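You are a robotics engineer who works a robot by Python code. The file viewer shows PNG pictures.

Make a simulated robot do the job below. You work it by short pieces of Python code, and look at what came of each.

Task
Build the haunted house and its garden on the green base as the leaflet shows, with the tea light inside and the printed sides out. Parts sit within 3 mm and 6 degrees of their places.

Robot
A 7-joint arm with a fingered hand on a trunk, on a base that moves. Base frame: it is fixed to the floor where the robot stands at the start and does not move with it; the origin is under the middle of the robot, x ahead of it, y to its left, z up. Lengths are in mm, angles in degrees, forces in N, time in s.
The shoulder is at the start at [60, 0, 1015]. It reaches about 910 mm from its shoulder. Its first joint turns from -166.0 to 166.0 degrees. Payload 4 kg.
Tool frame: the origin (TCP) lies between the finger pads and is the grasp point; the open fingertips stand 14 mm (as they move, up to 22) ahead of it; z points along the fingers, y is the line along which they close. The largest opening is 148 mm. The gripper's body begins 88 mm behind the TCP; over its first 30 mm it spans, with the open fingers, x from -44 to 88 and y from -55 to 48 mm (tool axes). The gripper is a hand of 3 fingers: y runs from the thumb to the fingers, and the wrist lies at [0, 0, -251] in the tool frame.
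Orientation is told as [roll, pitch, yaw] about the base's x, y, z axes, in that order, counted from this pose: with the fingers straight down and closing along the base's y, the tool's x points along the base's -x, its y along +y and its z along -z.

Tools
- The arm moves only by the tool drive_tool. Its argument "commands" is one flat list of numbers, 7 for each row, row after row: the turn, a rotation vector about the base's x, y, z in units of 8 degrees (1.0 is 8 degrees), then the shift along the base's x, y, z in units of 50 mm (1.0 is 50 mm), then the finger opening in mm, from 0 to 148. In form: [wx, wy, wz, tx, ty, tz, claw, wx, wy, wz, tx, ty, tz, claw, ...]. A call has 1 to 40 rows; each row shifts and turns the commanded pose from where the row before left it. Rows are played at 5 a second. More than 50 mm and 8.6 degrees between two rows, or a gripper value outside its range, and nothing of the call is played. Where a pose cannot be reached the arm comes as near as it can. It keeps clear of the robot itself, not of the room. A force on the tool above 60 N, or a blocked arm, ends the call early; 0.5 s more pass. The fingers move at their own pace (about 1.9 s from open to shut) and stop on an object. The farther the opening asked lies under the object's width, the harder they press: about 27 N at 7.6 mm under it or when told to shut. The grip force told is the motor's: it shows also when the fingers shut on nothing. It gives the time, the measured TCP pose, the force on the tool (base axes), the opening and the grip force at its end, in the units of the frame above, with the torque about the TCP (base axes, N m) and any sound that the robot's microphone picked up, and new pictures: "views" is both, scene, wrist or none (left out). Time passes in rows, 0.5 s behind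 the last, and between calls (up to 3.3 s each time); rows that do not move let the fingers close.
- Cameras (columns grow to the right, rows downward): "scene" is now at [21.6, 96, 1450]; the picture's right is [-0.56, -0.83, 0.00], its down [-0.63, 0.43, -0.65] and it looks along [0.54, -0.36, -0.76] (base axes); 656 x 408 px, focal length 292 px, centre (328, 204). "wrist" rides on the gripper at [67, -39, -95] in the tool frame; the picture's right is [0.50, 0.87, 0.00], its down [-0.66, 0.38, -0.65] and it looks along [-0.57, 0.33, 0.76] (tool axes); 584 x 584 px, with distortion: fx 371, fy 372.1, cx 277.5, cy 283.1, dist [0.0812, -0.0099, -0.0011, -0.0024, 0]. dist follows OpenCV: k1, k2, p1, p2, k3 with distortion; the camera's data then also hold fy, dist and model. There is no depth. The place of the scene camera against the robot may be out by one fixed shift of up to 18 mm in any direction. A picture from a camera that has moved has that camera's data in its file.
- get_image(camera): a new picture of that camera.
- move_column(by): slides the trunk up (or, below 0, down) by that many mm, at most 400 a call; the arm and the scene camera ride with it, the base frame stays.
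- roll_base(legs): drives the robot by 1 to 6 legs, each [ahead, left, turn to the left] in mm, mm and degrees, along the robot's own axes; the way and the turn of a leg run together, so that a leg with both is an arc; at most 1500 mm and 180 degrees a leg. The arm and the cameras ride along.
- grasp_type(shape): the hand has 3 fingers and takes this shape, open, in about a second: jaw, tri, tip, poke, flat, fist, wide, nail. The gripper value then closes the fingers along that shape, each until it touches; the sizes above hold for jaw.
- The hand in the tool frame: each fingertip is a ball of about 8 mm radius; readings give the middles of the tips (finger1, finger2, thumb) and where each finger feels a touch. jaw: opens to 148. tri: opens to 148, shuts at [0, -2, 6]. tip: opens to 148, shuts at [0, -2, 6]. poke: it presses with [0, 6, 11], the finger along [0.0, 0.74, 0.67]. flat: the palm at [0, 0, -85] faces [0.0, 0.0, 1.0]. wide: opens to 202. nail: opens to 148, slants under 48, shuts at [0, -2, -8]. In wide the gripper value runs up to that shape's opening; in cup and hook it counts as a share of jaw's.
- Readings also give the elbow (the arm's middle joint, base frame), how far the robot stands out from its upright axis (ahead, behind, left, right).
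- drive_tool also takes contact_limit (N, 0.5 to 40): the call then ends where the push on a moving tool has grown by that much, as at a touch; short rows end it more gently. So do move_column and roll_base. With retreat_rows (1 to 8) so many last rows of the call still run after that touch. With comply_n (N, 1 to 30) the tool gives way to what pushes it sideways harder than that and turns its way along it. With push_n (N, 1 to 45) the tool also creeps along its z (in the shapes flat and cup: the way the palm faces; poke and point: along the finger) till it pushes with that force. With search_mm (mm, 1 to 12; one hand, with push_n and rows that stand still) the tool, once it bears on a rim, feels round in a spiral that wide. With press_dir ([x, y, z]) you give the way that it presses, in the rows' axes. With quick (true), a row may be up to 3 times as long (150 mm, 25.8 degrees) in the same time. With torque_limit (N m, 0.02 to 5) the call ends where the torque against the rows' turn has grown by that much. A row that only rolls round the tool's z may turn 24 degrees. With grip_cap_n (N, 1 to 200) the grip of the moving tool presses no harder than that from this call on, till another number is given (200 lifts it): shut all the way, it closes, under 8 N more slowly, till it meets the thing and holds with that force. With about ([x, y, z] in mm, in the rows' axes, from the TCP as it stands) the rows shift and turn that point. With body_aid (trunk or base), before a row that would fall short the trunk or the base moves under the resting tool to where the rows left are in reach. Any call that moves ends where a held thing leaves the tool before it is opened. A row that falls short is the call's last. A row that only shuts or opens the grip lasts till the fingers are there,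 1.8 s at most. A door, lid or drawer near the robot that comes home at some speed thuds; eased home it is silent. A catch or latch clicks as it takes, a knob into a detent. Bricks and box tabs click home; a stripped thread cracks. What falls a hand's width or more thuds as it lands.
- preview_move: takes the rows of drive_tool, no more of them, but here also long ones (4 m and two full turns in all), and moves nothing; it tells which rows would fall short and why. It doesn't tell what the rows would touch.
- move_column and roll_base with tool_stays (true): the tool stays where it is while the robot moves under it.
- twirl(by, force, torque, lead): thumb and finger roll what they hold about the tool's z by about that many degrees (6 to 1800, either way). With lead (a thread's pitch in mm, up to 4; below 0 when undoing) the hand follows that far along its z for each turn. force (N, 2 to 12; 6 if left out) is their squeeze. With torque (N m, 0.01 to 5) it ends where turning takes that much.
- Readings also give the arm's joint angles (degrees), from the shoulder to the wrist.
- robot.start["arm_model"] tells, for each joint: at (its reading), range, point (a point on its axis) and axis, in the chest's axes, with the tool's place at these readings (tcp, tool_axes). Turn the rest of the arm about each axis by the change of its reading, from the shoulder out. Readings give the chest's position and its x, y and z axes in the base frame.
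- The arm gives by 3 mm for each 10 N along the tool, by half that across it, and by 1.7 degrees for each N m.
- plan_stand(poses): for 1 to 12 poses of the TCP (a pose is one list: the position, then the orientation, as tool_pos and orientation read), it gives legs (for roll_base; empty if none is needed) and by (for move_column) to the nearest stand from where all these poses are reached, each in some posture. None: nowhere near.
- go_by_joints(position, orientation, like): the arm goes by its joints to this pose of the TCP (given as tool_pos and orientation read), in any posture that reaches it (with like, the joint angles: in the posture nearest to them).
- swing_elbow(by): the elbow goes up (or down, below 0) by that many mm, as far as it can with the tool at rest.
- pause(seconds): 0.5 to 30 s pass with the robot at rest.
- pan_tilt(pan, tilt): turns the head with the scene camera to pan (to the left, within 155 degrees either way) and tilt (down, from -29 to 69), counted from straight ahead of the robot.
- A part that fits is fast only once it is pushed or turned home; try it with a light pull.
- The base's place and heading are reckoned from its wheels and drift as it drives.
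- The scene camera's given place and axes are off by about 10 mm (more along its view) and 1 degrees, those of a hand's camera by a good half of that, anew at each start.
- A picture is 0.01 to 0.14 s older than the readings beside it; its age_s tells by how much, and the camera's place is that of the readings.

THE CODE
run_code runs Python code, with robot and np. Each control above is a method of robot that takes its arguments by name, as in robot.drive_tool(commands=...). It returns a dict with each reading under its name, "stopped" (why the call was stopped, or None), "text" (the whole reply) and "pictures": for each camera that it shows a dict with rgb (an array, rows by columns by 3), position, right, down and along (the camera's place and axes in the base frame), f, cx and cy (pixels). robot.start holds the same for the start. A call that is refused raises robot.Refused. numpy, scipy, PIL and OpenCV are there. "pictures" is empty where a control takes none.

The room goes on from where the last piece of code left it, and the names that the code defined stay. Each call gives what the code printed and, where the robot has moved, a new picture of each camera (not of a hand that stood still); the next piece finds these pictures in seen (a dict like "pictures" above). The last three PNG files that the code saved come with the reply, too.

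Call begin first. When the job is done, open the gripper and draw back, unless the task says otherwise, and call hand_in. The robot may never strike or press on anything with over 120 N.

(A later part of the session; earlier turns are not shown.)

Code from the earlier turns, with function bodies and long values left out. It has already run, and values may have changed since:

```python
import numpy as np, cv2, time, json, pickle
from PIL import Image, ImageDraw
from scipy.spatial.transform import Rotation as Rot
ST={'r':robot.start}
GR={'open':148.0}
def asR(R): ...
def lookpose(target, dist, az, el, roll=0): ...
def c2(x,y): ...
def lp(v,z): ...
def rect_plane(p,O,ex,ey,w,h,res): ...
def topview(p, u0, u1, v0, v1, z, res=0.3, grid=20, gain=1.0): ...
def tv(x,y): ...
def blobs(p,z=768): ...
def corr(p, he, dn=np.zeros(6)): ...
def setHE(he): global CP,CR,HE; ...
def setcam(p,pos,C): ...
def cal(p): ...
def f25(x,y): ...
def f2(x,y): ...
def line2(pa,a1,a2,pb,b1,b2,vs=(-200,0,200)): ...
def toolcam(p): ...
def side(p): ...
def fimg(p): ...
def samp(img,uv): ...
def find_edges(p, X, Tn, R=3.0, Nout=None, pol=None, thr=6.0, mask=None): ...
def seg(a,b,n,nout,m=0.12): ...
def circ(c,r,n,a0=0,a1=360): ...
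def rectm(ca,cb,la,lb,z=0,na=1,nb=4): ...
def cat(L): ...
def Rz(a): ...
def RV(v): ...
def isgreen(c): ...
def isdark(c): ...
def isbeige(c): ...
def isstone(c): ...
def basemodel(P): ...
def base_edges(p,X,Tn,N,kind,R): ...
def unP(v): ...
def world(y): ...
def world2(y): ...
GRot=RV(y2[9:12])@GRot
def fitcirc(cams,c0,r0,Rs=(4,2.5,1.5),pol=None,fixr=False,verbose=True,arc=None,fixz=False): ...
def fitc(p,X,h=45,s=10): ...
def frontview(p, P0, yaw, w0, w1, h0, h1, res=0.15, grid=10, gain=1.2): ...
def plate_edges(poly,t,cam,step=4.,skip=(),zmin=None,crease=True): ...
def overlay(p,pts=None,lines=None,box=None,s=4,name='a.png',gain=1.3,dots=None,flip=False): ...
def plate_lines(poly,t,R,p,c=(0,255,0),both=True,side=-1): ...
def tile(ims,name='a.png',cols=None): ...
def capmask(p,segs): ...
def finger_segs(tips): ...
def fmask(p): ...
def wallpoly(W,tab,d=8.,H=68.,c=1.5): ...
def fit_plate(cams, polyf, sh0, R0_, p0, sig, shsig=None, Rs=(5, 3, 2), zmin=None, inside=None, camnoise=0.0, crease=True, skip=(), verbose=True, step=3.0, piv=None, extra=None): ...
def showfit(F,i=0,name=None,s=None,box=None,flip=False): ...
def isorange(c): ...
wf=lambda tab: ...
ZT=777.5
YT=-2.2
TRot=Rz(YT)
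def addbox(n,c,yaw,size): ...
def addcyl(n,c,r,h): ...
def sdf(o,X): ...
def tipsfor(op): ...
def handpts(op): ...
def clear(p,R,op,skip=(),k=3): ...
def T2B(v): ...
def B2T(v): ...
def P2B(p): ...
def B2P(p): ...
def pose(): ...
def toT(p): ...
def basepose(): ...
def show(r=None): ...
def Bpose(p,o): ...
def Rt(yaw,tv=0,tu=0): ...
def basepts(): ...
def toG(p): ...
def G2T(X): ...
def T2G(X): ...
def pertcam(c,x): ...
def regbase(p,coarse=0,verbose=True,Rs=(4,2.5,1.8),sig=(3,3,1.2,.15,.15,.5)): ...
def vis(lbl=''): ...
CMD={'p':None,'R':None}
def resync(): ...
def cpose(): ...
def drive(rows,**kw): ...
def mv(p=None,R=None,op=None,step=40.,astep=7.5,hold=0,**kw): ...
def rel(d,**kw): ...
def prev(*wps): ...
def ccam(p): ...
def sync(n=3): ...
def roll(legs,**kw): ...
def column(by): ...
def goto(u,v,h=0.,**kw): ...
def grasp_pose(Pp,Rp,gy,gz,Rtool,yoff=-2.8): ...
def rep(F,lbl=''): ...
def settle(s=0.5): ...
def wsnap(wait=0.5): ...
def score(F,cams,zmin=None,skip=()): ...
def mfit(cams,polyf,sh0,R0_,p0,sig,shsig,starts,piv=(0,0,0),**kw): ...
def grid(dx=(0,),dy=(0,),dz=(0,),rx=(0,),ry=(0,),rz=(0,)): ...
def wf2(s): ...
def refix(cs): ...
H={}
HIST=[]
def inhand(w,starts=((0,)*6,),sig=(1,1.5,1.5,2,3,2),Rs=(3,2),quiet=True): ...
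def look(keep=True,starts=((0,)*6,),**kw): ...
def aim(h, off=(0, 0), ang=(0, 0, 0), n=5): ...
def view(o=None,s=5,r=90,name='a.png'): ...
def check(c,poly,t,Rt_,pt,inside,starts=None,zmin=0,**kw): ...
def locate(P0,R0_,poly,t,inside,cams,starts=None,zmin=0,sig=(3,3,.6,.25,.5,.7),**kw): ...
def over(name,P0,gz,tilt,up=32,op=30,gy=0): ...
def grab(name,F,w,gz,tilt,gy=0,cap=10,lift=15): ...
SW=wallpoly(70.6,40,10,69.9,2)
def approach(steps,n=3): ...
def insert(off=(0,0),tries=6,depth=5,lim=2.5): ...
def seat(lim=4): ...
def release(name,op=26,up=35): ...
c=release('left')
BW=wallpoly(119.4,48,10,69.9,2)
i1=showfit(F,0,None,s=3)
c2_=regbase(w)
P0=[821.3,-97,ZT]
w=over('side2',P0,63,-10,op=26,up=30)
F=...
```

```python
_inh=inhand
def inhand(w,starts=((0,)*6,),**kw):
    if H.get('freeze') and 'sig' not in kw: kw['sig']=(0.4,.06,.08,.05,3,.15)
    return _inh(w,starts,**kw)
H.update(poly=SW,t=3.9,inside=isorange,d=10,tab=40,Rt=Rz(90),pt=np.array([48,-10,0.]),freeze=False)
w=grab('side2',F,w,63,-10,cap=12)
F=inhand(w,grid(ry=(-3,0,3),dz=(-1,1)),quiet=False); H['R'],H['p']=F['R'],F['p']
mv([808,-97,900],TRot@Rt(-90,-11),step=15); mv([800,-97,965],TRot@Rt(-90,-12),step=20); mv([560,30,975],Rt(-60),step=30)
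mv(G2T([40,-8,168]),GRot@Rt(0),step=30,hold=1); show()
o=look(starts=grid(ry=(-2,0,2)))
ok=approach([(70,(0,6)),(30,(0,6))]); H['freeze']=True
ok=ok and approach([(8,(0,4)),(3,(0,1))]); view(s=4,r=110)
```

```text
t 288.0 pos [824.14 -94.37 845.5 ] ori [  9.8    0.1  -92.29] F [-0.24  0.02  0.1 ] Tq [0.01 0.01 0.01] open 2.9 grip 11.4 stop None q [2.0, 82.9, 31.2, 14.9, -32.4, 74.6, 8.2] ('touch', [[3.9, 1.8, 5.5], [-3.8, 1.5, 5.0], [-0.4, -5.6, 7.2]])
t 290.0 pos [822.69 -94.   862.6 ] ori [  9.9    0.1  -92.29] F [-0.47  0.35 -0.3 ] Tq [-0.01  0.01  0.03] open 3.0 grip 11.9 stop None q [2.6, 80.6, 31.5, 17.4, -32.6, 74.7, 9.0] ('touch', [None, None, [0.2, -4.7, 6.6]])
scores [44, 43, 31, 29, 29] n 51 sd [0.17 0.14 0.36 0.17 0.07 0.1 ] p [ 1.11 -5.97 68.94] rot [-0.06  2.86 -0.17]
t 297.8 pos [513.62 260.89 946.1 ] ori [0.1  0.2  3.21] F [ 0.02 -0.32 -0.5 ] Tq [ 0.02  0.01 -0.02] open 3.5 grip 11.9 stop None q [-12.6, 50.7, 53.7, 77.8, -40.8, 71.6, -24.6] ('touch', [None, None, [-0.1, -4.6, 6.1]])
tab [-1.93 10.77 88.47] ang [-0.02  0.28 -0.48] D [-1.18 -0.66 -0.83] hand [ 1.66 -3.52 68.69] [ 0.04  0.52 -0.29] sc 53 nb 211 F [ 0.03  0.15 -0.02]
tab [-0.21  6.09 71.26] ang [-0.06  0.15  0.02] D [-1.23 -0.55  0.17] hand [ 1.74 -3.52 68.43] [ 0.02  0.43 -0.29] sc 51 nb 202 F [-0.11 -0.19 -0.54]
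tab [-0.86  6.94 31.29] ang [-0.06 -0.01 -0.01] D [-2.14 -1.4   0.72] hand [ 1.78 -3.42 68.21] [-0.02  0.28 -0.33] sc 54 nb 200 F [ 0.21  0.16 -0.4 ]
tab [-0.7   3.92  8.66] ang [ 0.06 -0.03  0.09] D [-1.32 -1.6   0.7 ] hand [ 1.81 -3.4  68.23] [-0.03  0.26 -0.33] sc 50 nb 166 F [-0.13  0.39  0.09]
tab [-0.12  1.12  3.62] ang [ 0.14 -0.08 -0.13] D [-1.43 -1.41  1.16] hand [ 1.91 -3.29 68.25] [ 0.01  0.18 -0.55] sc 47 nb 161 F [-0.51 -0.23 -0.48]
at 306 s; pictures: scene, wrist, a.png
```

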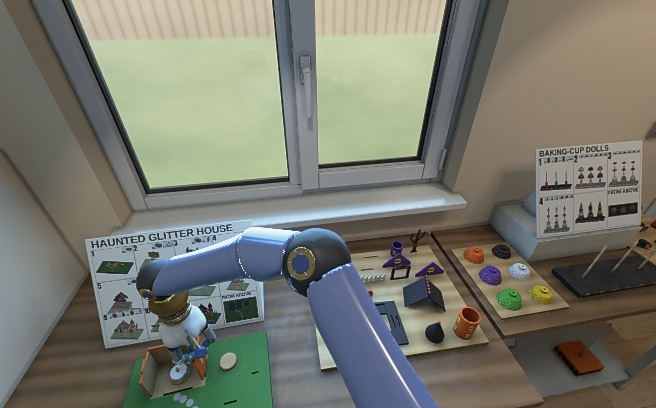

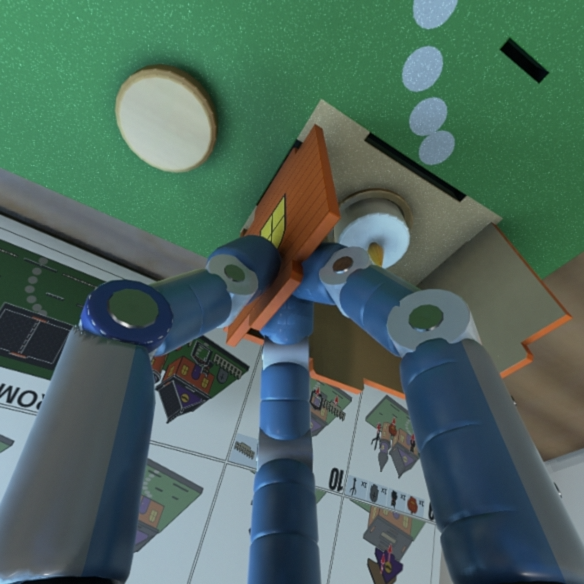

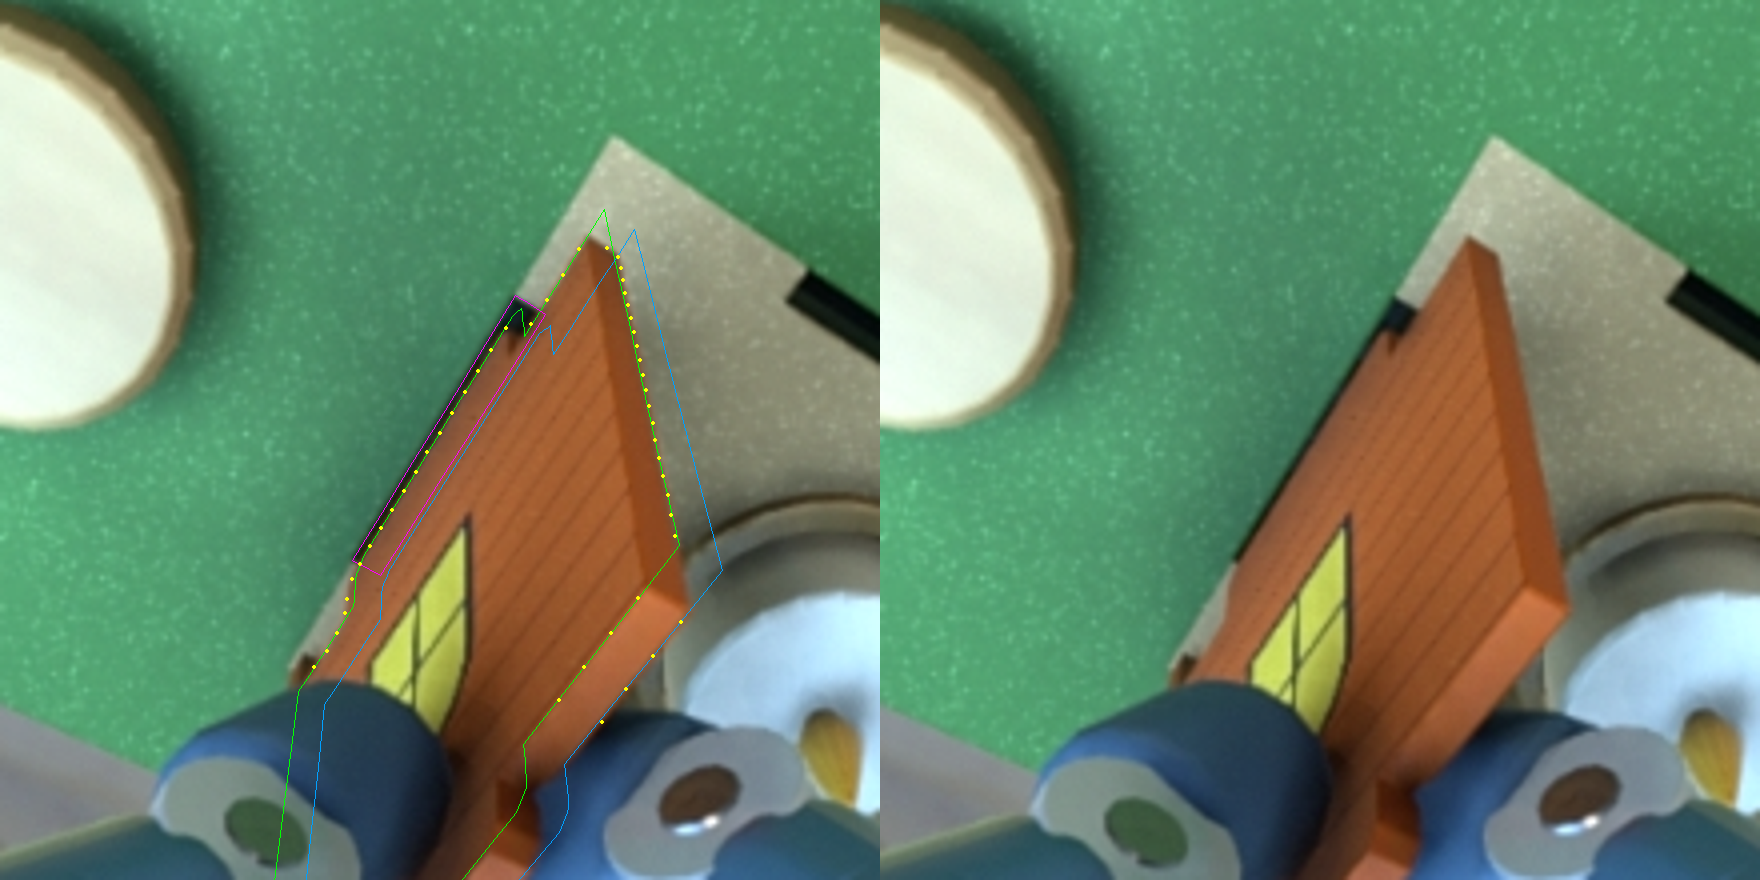

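```python
rel(GRot@[-7,0,6],step=3,hold=1); H['freeze']=False
w=wsnap(); F=inhand(w,grid(dy=(-7,-5,-3,0),ry=(-1,1),dz=(0,1.5)),Rs=(5,3,2),quiet=False); H['R'],H['p']=F['R'],F['p']
o=look(); view(s=3.5,r=130)
```

```text
scores [75, 75, 75, 75, 75] n 87 sd [0.11 0.12 0.28 0.11 0.05 0.07] p [-1.47 -3.42 67.87] rot [ 0.16  0.16 -0.13]
tab [-0.23  3.16  8.99] ang [ 0.23 -0.14  0.31] D [ 0.16 -1.4  -0.02] hand [-1.4  -3.47 67.68] [ 0.17  0.14 -0.11] sc 75 nb 169 F [ 0.09  0.27 -0.46]
at 308 s; pictures: scene, wrist, a.png
```

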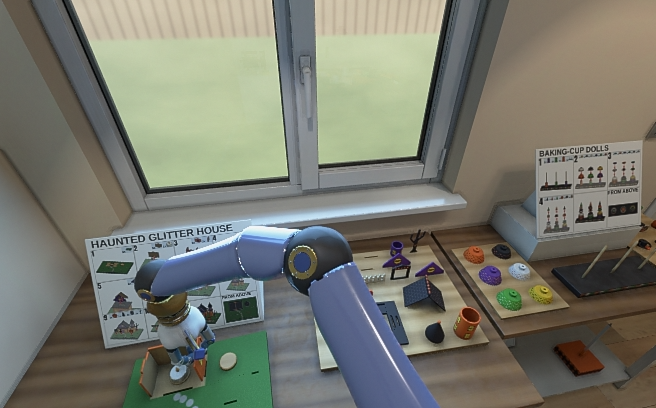

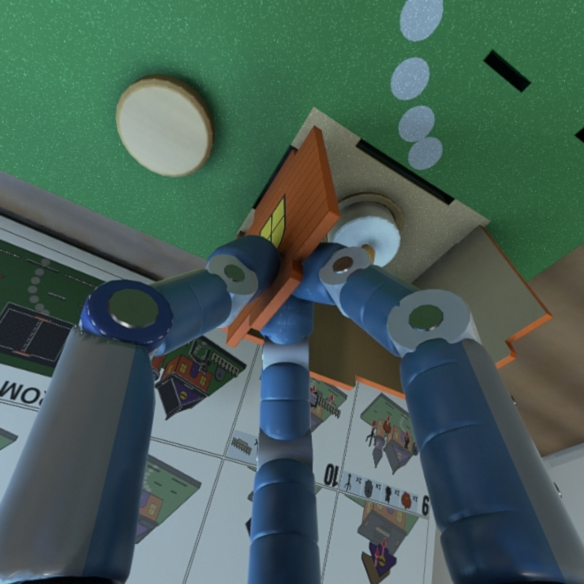

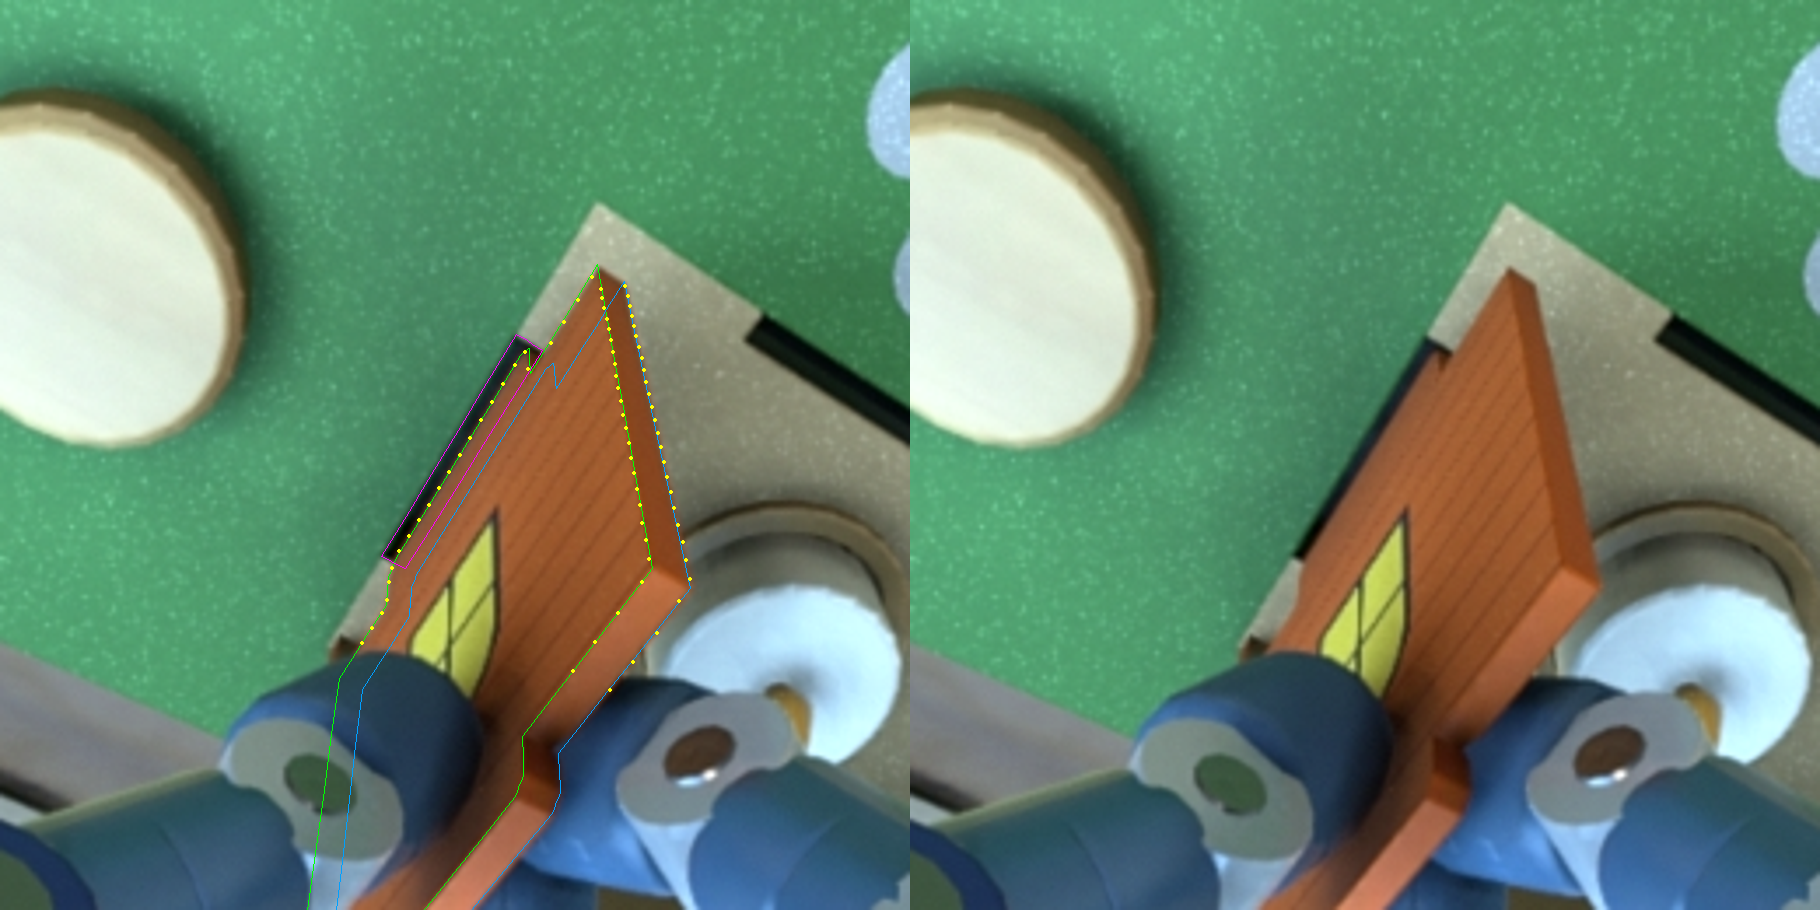

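```python
H['freeze']=True
ok=approach([(3,(0,1))]) and insert(off=(0,0.3))
if ok:
    print(seat()); show()
    c=release('right',op=17); print(ST['r']['opening'])
    F=check([c],H['poly'],3.9,H['Rt'],H['pt'],isorange); showfit(F,0,'a.png'); addbox('hright',G2T([48,-10,0]),3.22,[71,4,77])
else: view()
```

```text
tab [-0.17  1.13  1.64] ang [ 0.3  -0.3   0.27] D [-0.64 -2.02 -0.76] hand [-1.45 -3.31 67.65] [ 0.15 -0.03 -0.13] sc 71 nb 150 F [ 0.47 -0.32 -0.01]
tab [ 0.44 -0.67  0.43] ang [-0.24 -0.2   0.26] D [-0.18 -1.42 -0.91] hand [-1.46 -3.32 67.64] [ 0.14 -0.04 -0.15] sc 75 nb 160 F [ 0.13 -0.1   0.27]
tab [ 0.18  0.48 -4.54] ang [-0.16  0.31  0.15] D [-0.93 -0.99  0.31] hand [-1.45 -3.87 67.63] [ 0.14  0.45 -0.24] sc 62 nb 148 F [ 0.11 -0.16 -0.25]
IN at try 1
tab [-0.2   0.26 -9.16] ang [-0.12  0.32  0.16] D [-0.66 -1.42 -0.15] hand [-1.44 -3.8  67.62] [ 0.15  0.44 -0.22] sc 61 nb 141 F [ 0.44 -0.36  1.09]
True
t 315.7 pos [520.91 263.41 848.  ] ori [ 0.   -0.3   3.51] F [ 0.44 -0.36  1.09] Tq [-0.02  0.02 -0.02] open 3.4 grip 11.8 stop None q [-14.3, 59.3, 49.4, 80.2, -47.8, 62.1, -21.4] ('touch', [None, None, [0.0, -5.1, 6.1]])
reg [ 0.64  0.03 -0.13  0.04 -0.16  0.04] sd [0.32 0.21 0.2  0.06 0.09 0.03] n [72, 52, 8, 24] med 0.13
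17.5
scores [73, 62, 50] n [84] sd [0.11 0.17 0.54 0.14 0.08 0.09] shape []
  off [-0.02  0.45  1.06] ang [-0.11 -0.08  0.4 ]
at 320 s; pictures: scene, wrist, a.png
```

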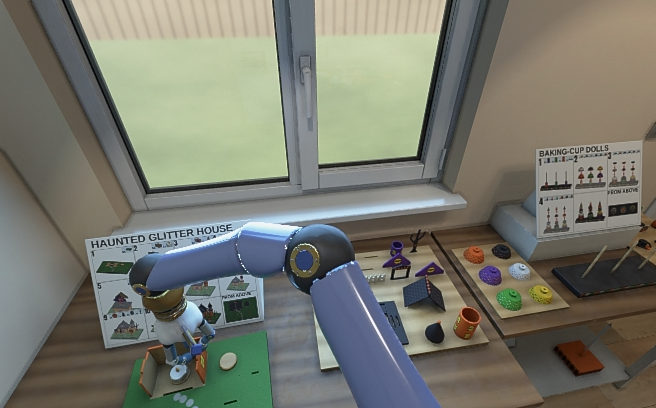

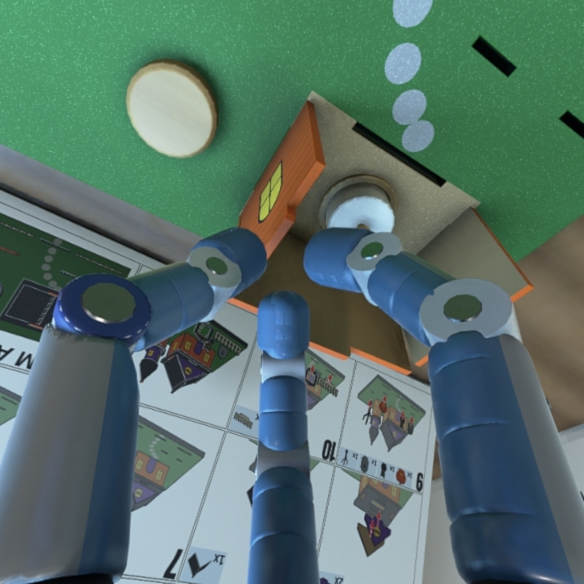

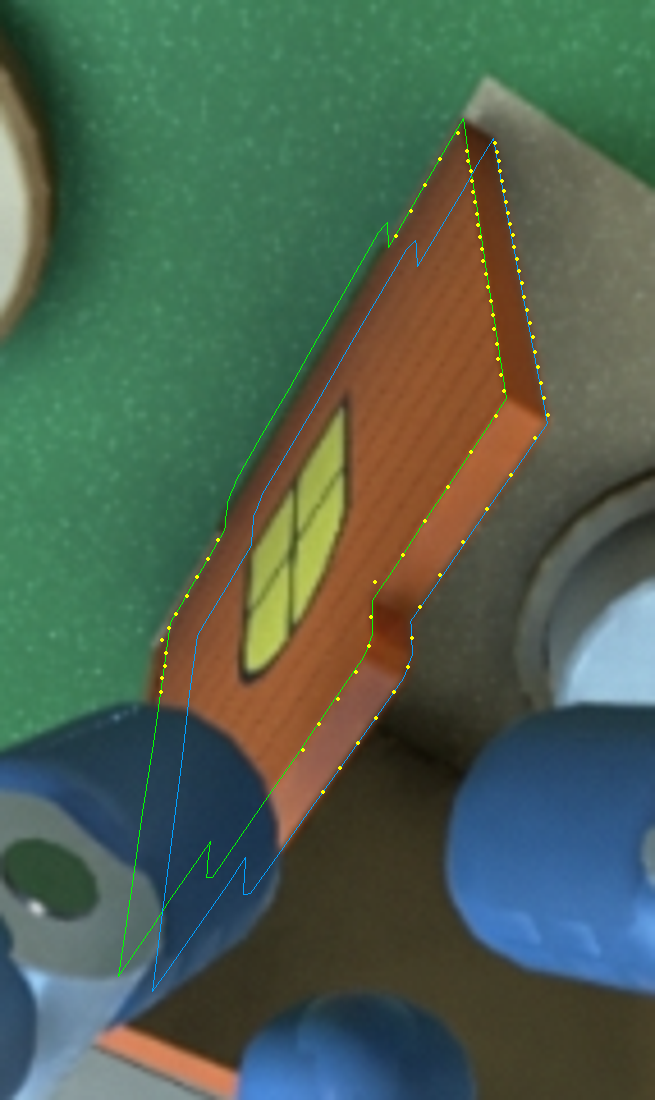

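```python
def firstfit(w):
    H['freeze']=False
    F=inhand(w,grid(dy=(-3,0,3),ry=(-3,0,3)),Rs=(5,3,2),quiet=False); H['R'],H['p']=F['R'],F['p']; return F
rel([0,0,60]); mv([620,-60,960],Rt(-90),op=30)
FW=wallpoly(119.6,64,10,69.9,2); P0=[765.6,-114.6,ZT]
w=over('front',P0,61,-2,op=30)
F=locate(P0,TRot,FW,3.9,isorange,[w])
H.update(poly=FW,t=3.9,inside=isorange,d=10,tab=64,Rt=np.eye(3),pt=np.array([10,48,0.]),freeze=False)
if F['score']>80:
    w=grab('front',F,w,61,-2,cap=12); firstfit(w)
    mv([745,-114,965],TRot@Rt(-90,-3),step=20); mv([520,100,975],Rt(-90),step=30)
    mv(G2T([0,48,168]),GRot@Rt(-90),step=30,hold=1); firstfit(wsnap())
    o=look(); view(s=3.5,r=130)
```

```text
clear [(34.2, 'fence1'), (61.7, 'fence2'), (68.0, 'cat')]
every row is in reach
scores [116, 103, 103, 74, 66, 61] n [128] sd [0.07 0.06 0.23 0.07 0.05 0.04] shape []
part [ 765.5  -114.86  776.98] [ 0.04  0.01 -2.22]
t 331.5 pos [ 766.82 -113.59  843.6 ] ori [  2.1    0.1  -92.29] F [-0.01 -0.05  0.09] Tq [-0.01  0.04 -0.02] open 5.6 grip 12.3 stop None q [9.7, 69.5, 27.8, 43.2, -27.7, 69.8, 12.3] ('touch', [[1.9, 1.2, 5.0], None, [0.1, -4.8, 4.7]])
t 333.5 pos [ 766.4  -115.17  858.6 ] ori [  2.1    0.   -92.29] F [-0.61 -0.36  0.1 ] Tq [ 0.01  0.   -0.01] open 5.5 grip 11.5 stop None q [10.5, 68.8, 30.6, 42.6, -30.0, 71.8, 12.8] ('touch', [None, None, [-0.3, -4.6, 4.4]])
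scores [112, 104, 96, 95, 94] n 135 sd [0.07 0.04 0.18 0.06 0.04 0.03] p [-0.41 -0.96 66.31] rot [ 0.2  -2.11 -0.23]
pose off by 5.3 mm 0.1 deg
scores [124, 124, 124, 100, 100] n 134 sd [0.08 0.04 0.18 0.05 0.04 0.03] p [-0.   -0.02 65.95] rot [ 0.48 -2.87 -0.47]
tab [-10.28  -2.46  89.09] ang [ 0.74 -2.95 -0.29] D [-0.86 -2.87 -2.97] hand [ 0.01 -0.02 65.95] [ 0.49 -2.87 -0.46] sc 123 nb 303 F [-0.25 -0.08 -0.6 ]
at 341 s; pictures: scene, wrist, a.png
```

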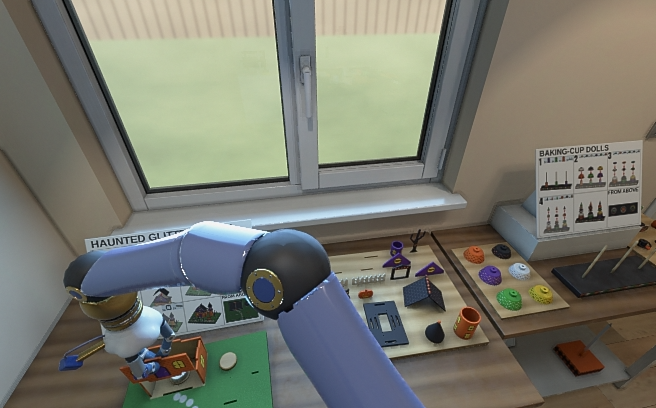

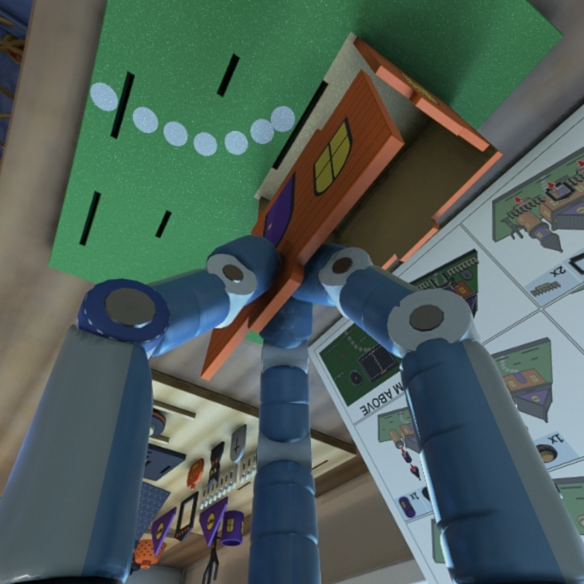

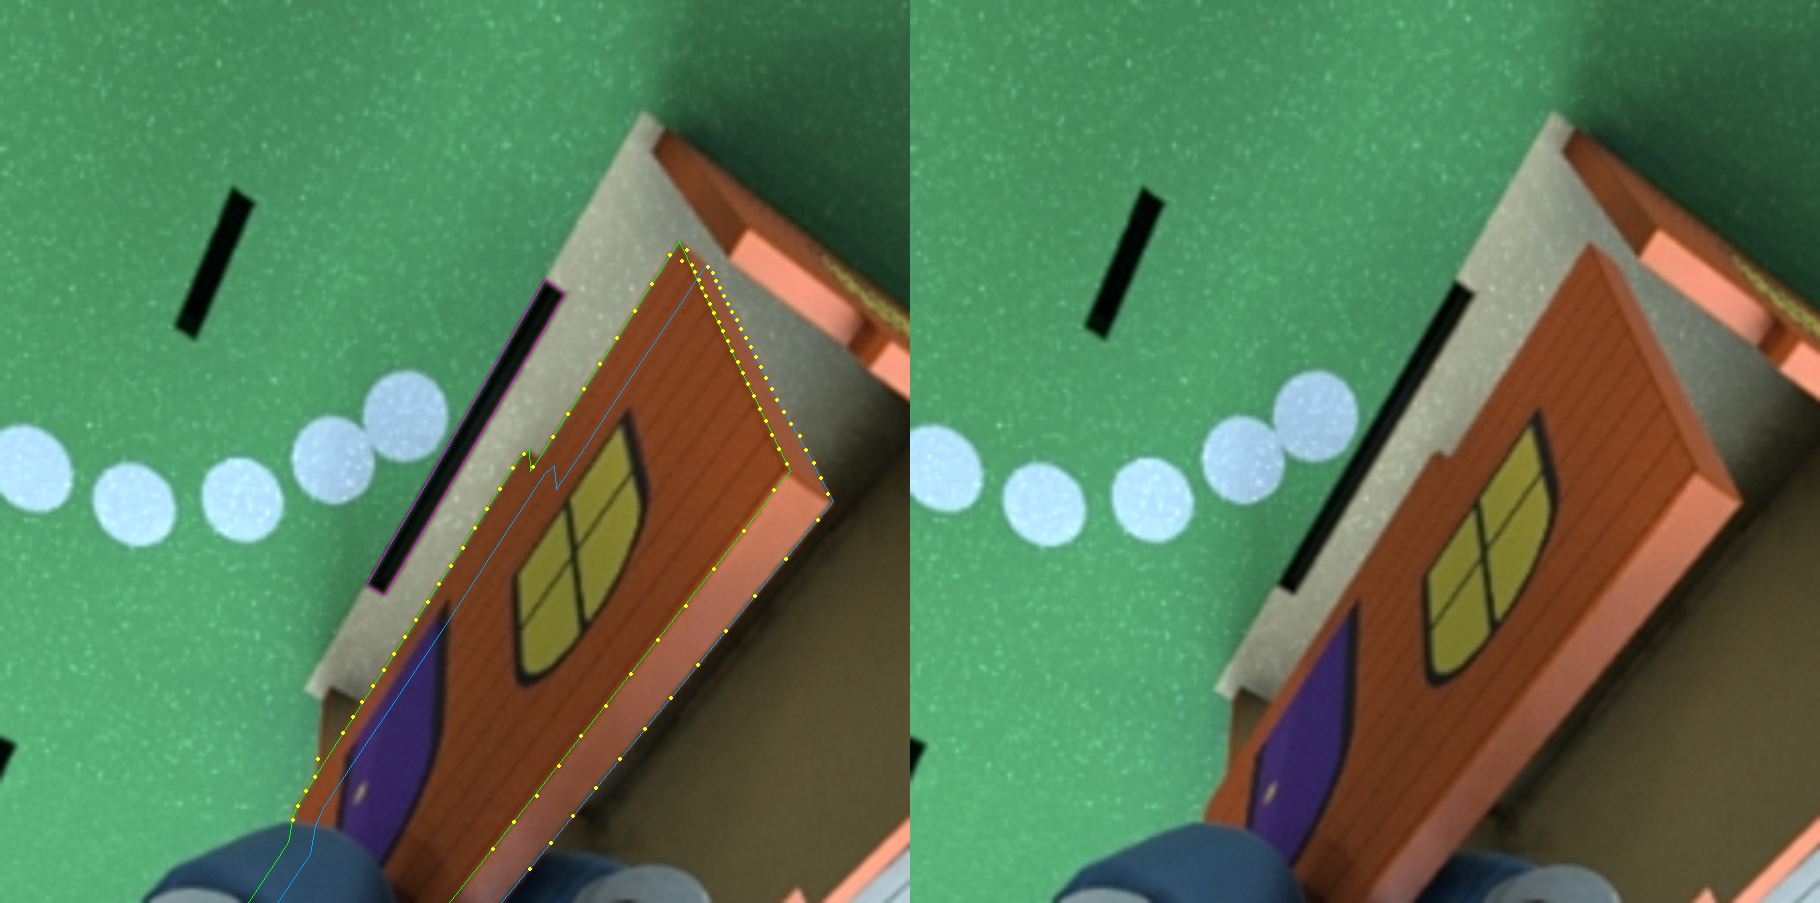

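```python
def zeroD():
    D=np.mean([o['D'] for o in HIST[-4:]],0); CMD['p']=CMD['p']+T2B(GRot@D)
    for o in HIST: o['D']=o['D']-D
ok=approach([(60,(-7,0)),(25,(-5,0))]); zeroD(); H['freeze']=True
ok=ok and approach([(8,(-2.5,0)),(3,(-1,0))]) and insert(off=(-0.1,0))
if ok:
    print(seat()); show()
    c=release('front',op=18); 
    F=check([c],H['poly'],3.9,H['Rt'],H['pt'],isorange); showfit(F,0,'a.png'); addbox('hfront',G2T([10,48,0]),3.22,[4,120,77])
else: view()
```

```text
tab [-7.73  2.25 60.83] ang [ 0.04  0.05 -0.25] D [-1.46 -0.72 -2.3 ] hand [ 0.21 -0.02 65.81] [ 0.64 -2.94 -0.38] sc 99 nb 289 F [-0.06 -0.22 -0.04]
tab [-4.07 -0.66 26.19] ang [ 0.13  0.05 -0.24] D [-0.14 -2.68 -1.49] hand [ 0.25 -0.04 65.76] [ 0.65 -2.95 -0.37] sc 118 nb 285 F [ 0.32 -0.24 -0.45]
tab [-1.97  2.18  8.24] ang [ 0.15  0.02 -0.25] D [0.57 1.95 0.24] hand [ 0.25 -0.02 65.76] [ 0.63 -2.97 -0.38] sc 102 nb 230 F [-0.59  0.14 -0.11]
tab [-1.1   1.61  3.39] ang [0.14 0.03 0.24] D [0.14 2.35 0.7 ] hand [ 0.25 -0.01 65.75] [ 0.62 -2.98 -0.38] sc 104 nb 216 F [-0.02 -0.06  0.08]
tab [-0.14  1.18  1.93] ang [ 0.14 -0.05  0.25] D [0.08 2.28 0.73] hand [ 0.24  0.08 65.73] [ 0.61 -3.06 -0.37] sc 103 nb 208 F [-0.27 -0.26 -0.26]
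tab [-0.14 -0.33 -4.84] ang [0.24 0.11 0.1 ] D [0.45 0.81 0.8 ] hand [ 0.43 -0.09 65.77] [ 0.74 -2.9  -0.53] sc 81 nb 195 F [-0.18  0.26  0.  ]
IN at try 1
tab [-0.47  0.2  -9.84] ang [ 0.06  0.44 -0.07] D [0.51 1.66 0.32] hand [ 0.21 -0.35 65.7 ] [ 0.63 -2.62 -0.61] sc 81 nb 174 F [ 0.06 -0.48  1.91]
True
t 355.2 pos [485.81 316.47 844.9 ] ori [ -3.    -0.6  -86.29] F [ 0.06 -0.48  1.91] Tq [ 0.   -0.01 -0.03] open 5.9 grip 12.3 stop None q [-29.6, 57.8, 34.5, 71.8, -30.8, 62.1, 62.7] ('touch', [None, None, [0.0, -5.2, 5.3]])
reg [ 0.66  0.5   0.33  0.05 -0.02  0.1 ] sd [0.18 0.15 0.14 0.04 0.05 0.02] n [102, 100, 0, 44] med 0.11
scores [74, 59, 47] n [82] sd [0.15 0.11 0.79 0.11 0.09 0.05] shape []
  off [-0.29  1.46 -0.38] ang [0.05 0.3  0.07]
at 359 s; pictures: scene, wrist, a.png
```

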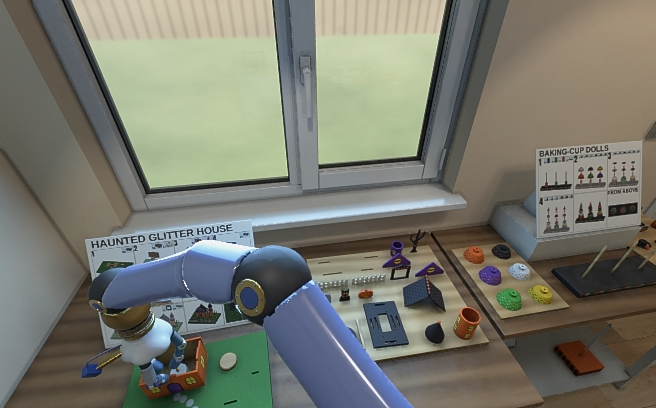

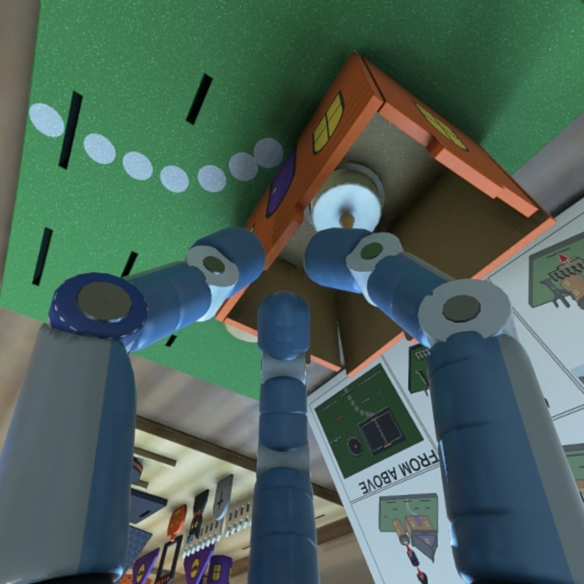

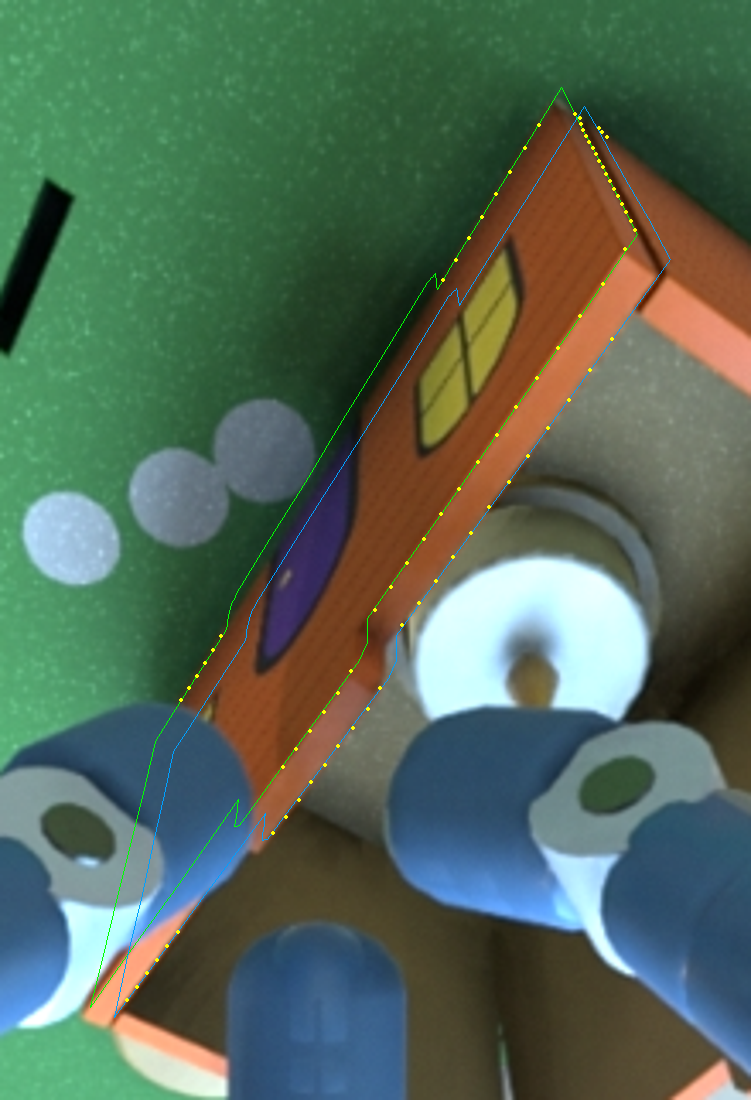

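```python
def gmv(pG,R,**kw): return mv(G2T(pG),GRot@R,**kw)
def regD(n=1,**kw):
    w=wsnap(); c=regbase(w,**kw); c['D']=c['tp']-T2G(w['cp']); print('D',c['D']); return c
Dk=np.mean([o['D'] for o in HIST[-4:]],0); CMD['p']=CMD['p']+T2B(GRot@Dk)
rel([0,0,10],op=18); gmv([88.7,48,115],Rt(-90),op=42,step=20,hold=1); c=regD()
F=mfit([c],lambda s:(BW,3.9),[],Rz(180),np.array([86,48,0.]),[1.5,1,1,1,5,1],[],grid(ry=(-6,-4,-2,0)),zmin=60,inside=isorange,Rs=(6,3,2)); print(F['p'],Rot.from_matrix(Rz(180).T@F['R']).as_rotvec(degrees=True))
r=gmv(np.array([88.7,48,70])-c['D']*0.5,Rt(-90),step=5,contact_limit=2,hold=1); c=regD(); print(c['tp']); show()
```

```text
reg [ 0.9   0.36  0.35  0.09 -0.03  0.07] sd [0.41 0.31 0.24 0.07 0.1  0.04] n [10, 39, 0, 13] med 0.08
D [-0.86 -0.52 -0.36]
scores [37, 36, 1, 1] n [39] sd [0.66 0.78 0.73 0.55 0.59 0.26] shape []
[84.71 48.1  -0.24] [-0.15 -6.34 -0.03]
reg [0.73 0.7  0.39 0.1  0.02 0.18] sd [0.54 0.31 0.34 0.09 0.14 0.09] n [0, 4, 0, 10] med 0.11
D [0.55 0.35 0.25]
[89.68 48.61 70.43]
t 364.4 pos [559.83 319.37 849.6 ] ori [  0.1    0.   -86.59] F [-0.22 -0.23 -0.23] Tq [-0.01 -0.01  0.02] open 42.9 grip 0.1 stop None q [-30.8, 64.6, 31.4, 54.2, -30.6, 68.0, 54.5]
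at 364 s; pictures: scene, wrist
```

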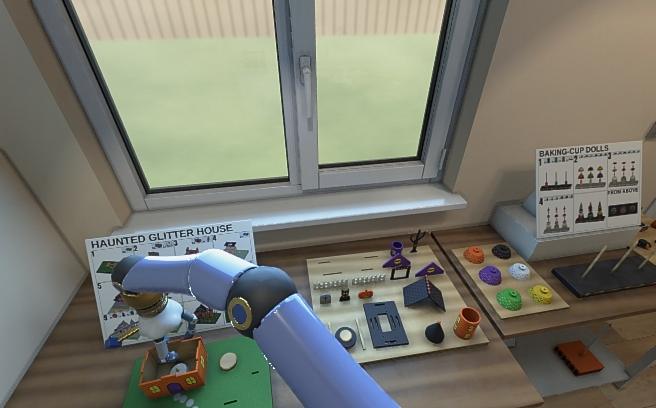

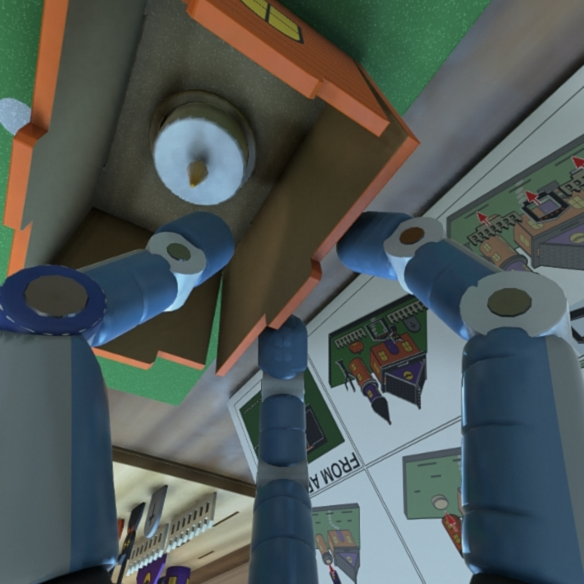

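```python
rel(GRot@[-0.8,0,0]); rel([0,0,0],op=0,hold=3,grip_cap_n=6); show()
r=rel([0,0,-2],step=.5,contact_limit=2.5); show()
rel([0,0,0],op=20,hold=3); rel([0,0,30],step=6); rel([0,0,40],op=120)
def survey(poses,tgt):
    out=[]
    for dist,az,el in poses:
        p,R=lookpose(G2T(tgt),dist,az,el); t=prev((p,R))
        if not t.startswith('every'): print('skip',az,el,t[:80]); continue
        cl=clear(p,R,GR['open']); 
        if cl[0][0]<15: print('skip',cl); continue
        mv(p,R); out.append(regD())
    return out
V=survey([(280,-45,70),(280,0,75),(280,45,65)],[25,40,45])
SW=wallpoly(71,40,10,70,2); BW=wallpoly(120,48,10,70,2); FW=wallpoly(120,64,10,70,2)
WALLS={'back':(BW,Rz(180),[86,48,0]),'front':(FW,Rz(0),[10,48,0]),'left':(SW,Rz(-90),[48,106,0]),'right':(SW,Rz(90),[48,-10,0])}
def wallcheck(V,zmin=69):
    L=[];out={}
    for n,(poly,Rw,pw) in WALLS.items():
        F=mfit(V,lambda s:(poly,3.9),[],Rw,np.array(pw,float),[.1,.5,1,.3,4,.4],[],grid(ry=(-4,-2,0,2,4)),zmin=zmin,inside=isorange,Rs=(4,2))
        out[n]=F['p']+F['R']@[0,0,75]; print(n,'top tab at',out[n],'ang',Rot.from_matrix(Rw.T@F['R']).as_rotvec(degrees=True)); L+=plate_lines(poly,3.9,F['R'],F['p'])
    overlay(V[-1],lines=L,s=None); return out
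wallcheck(V)
```

```text
t 367.2 pos [561.66 320.68 849.2 ] ori [  0.     0.   -86.59] F [0.2  0.19 0.16] Tq [-0.01  0.02  0.  ] open 4.2 grip 5.9 stop None q [-30.9, 64.5, 31.4, 54.4, -30.6, 67.9, 54.7] ('touch', [[2.1, 1.5, 5.2], [-3.1, 2.2, 5.1], [0.7, -5.9, 6.4]])
t 368.8 pos [559.89 321.02 847.2 ] ori [  0.1    0.   -86.59] F [ 0.75 -0.23  2.1 ] Tq [-0.04  0.01 -0.02] open 4.3 grip 5.7 stop stopped in row 4: the force on the tool changed by as much as was asked; the commanded pose now lies on the row's line, as far along as the tool got q [-30.9, 64.7, 31.4, 54.3, -30.6, 67.8, 54.7] ('touch', [[2.8, 2.3, 5.1], [-2.5, 1.8, 5.0], [-0.6, -5.0, 5.9]])
reg [ 1.04  0.44 -0.06  0.06 -0.04  0.  ] sd [0.41 0.25 0.15 0.04 0.07 0.01] n [175, 85, 0, 83] med 0.07
D [-0.96  1.24  1.72]
reg [-0.   -0.35  0.13 -0.04 -0.2   0.06] sd [0.42 0.31 0.11 0.05 0.07 0.01] n [163, 86, 0, 96] med 0.07
D [-1.17  0.06  0.54]
reg [ 0.25 -0.26  0.72 -0.   -0.2  -0.05] sd [0.38 0.23 0.11 0.04 0.07 0.01] n [146, 89, 0, 87] med 0.07
D [-0.28 -0.9   0.71]
scores [104, 104, 104, 99, 2] n [42, 37, 34] sd [0.1  0.3  0.39 0.22 0.19 0.13] shape []
back top tab at [86.16 48.32 75.55] ang [ 0.07 -0.16  0.02]
scores [218, 216, 108, 107, 13] n [79, 78, 79] sd [0.1  0.32 0.32 0.23 0.1  0.06] shape []
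front top tab at [ 9.99 47.91 74.11] ang [ 0.04 -0.   -0.  ]
scores [63, 62, 58, 21, 21] n [23, 23, 20] sd [0.1  0.29 0.13 0.22 0.08 0.11] shape []
left top tab at [ 47.39 106.14  76.01] ang [ 0.25 -0.12 -0.02]
scores [76, 72, 37, 20, 20] n [18, 27, 42] sd [0.1  0.29 0.13 0.21 0.08 0.09] shape []
right top tab at [ 47.36 -10.15  75.7 ] ang [-0.29 -0.12  0.01]
at 380 s; pictures: scene, wrist, a.png
```

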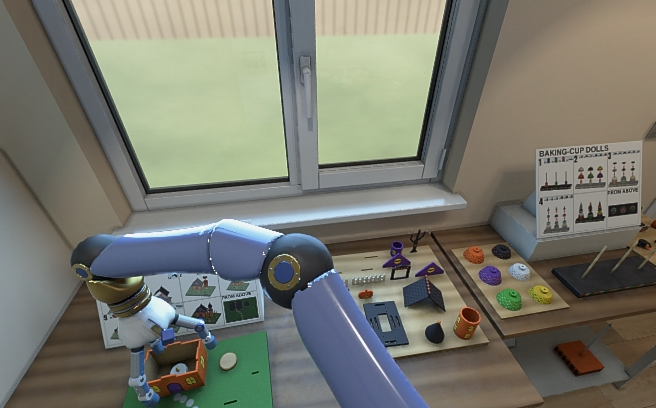

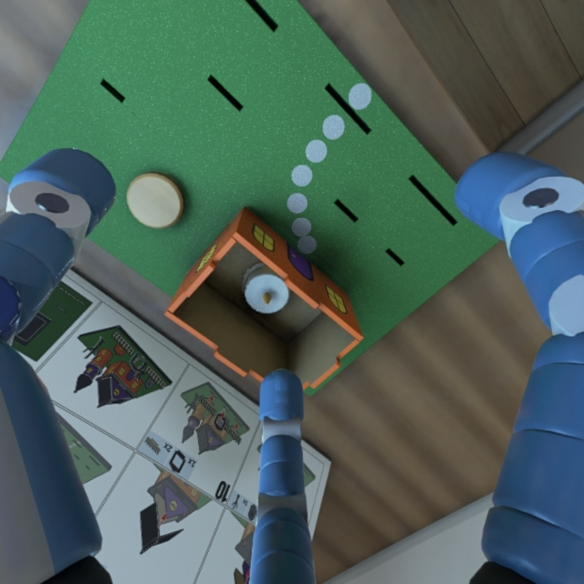

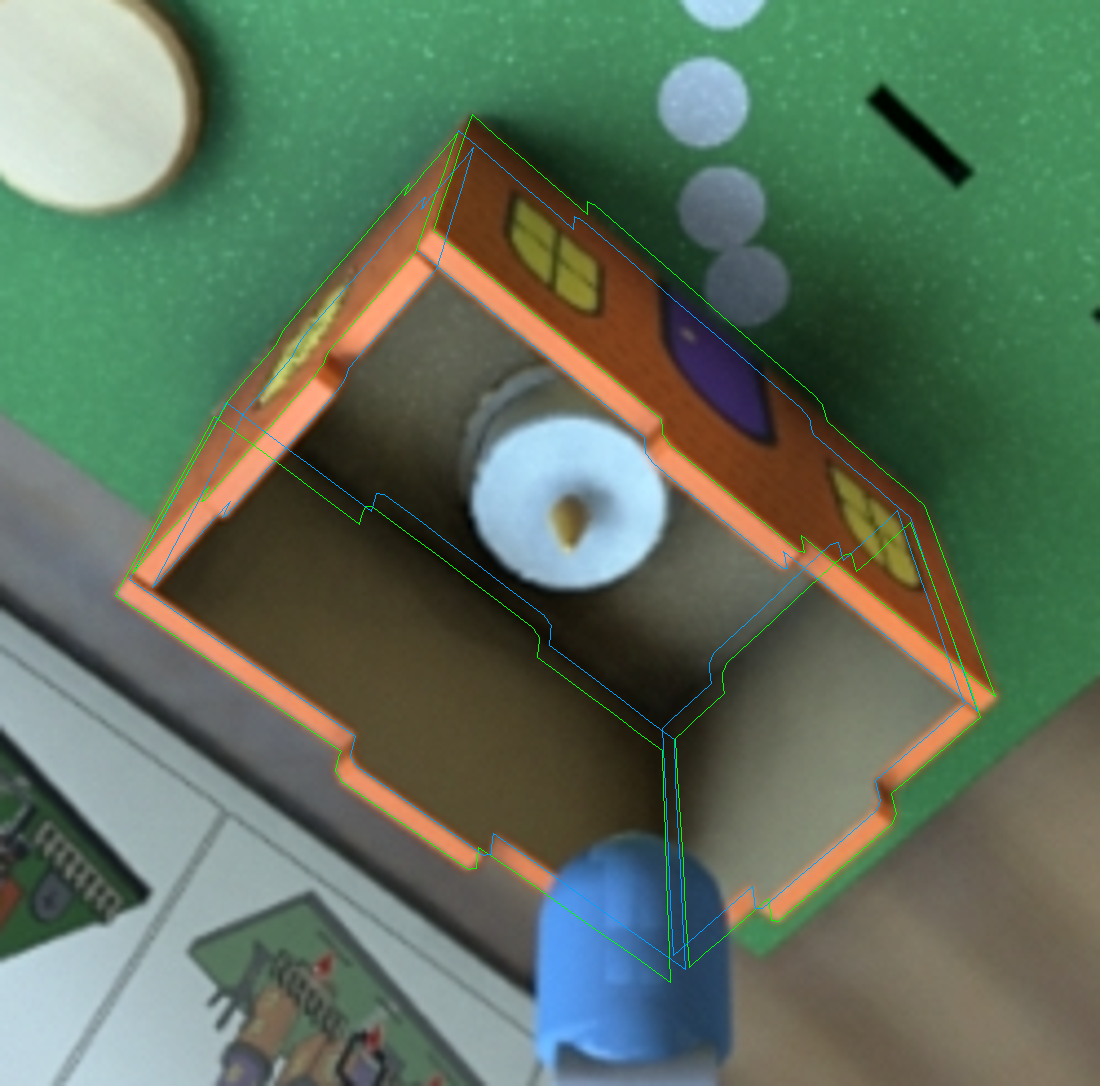

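```python
mv([480,50,990],Rt(-30),op=148)
CP_=[]
for tgt,dist,az,el in [([559,-223,783],240,0,80),([559,-223,783],250,-60,55),([559,-223,783],250,40,55)]:
    p,R=lookpose(tgt,dist,az,el); t=prev((p,R)); cl=clear(p,R,148); print(t[:30],cl)
    if t.startswith('every') and cl[0][0]>12: mv(p,R); CP_.append(wsnap())
Rc=Rz(-4.2); Pc=np.array([559,-223,783.])
ims=[Image.fromarray(np.clip(rect_plane(p,Pc+Rc@[80,60,0],-Rc[:,1],-Rc[:,0],120,160,0.2)*1.5,0,255).astype(np.uint8)) for p in CP_]
tile(ims)
```

```text
every row is in reach [(42.4, 'pump'), (52.8, 'ceil'), (57.8, 'tray')]
every row is in reach [(69.5, 'roof'), (73.4, 'cap'), (76.1, 'ceil')]
every row is in reach [(39.4, 'cone'), (62.1, 'roof'), (66.8, 'tubeO')]
at 390 s; pictures: scene, wrist, a.png
```

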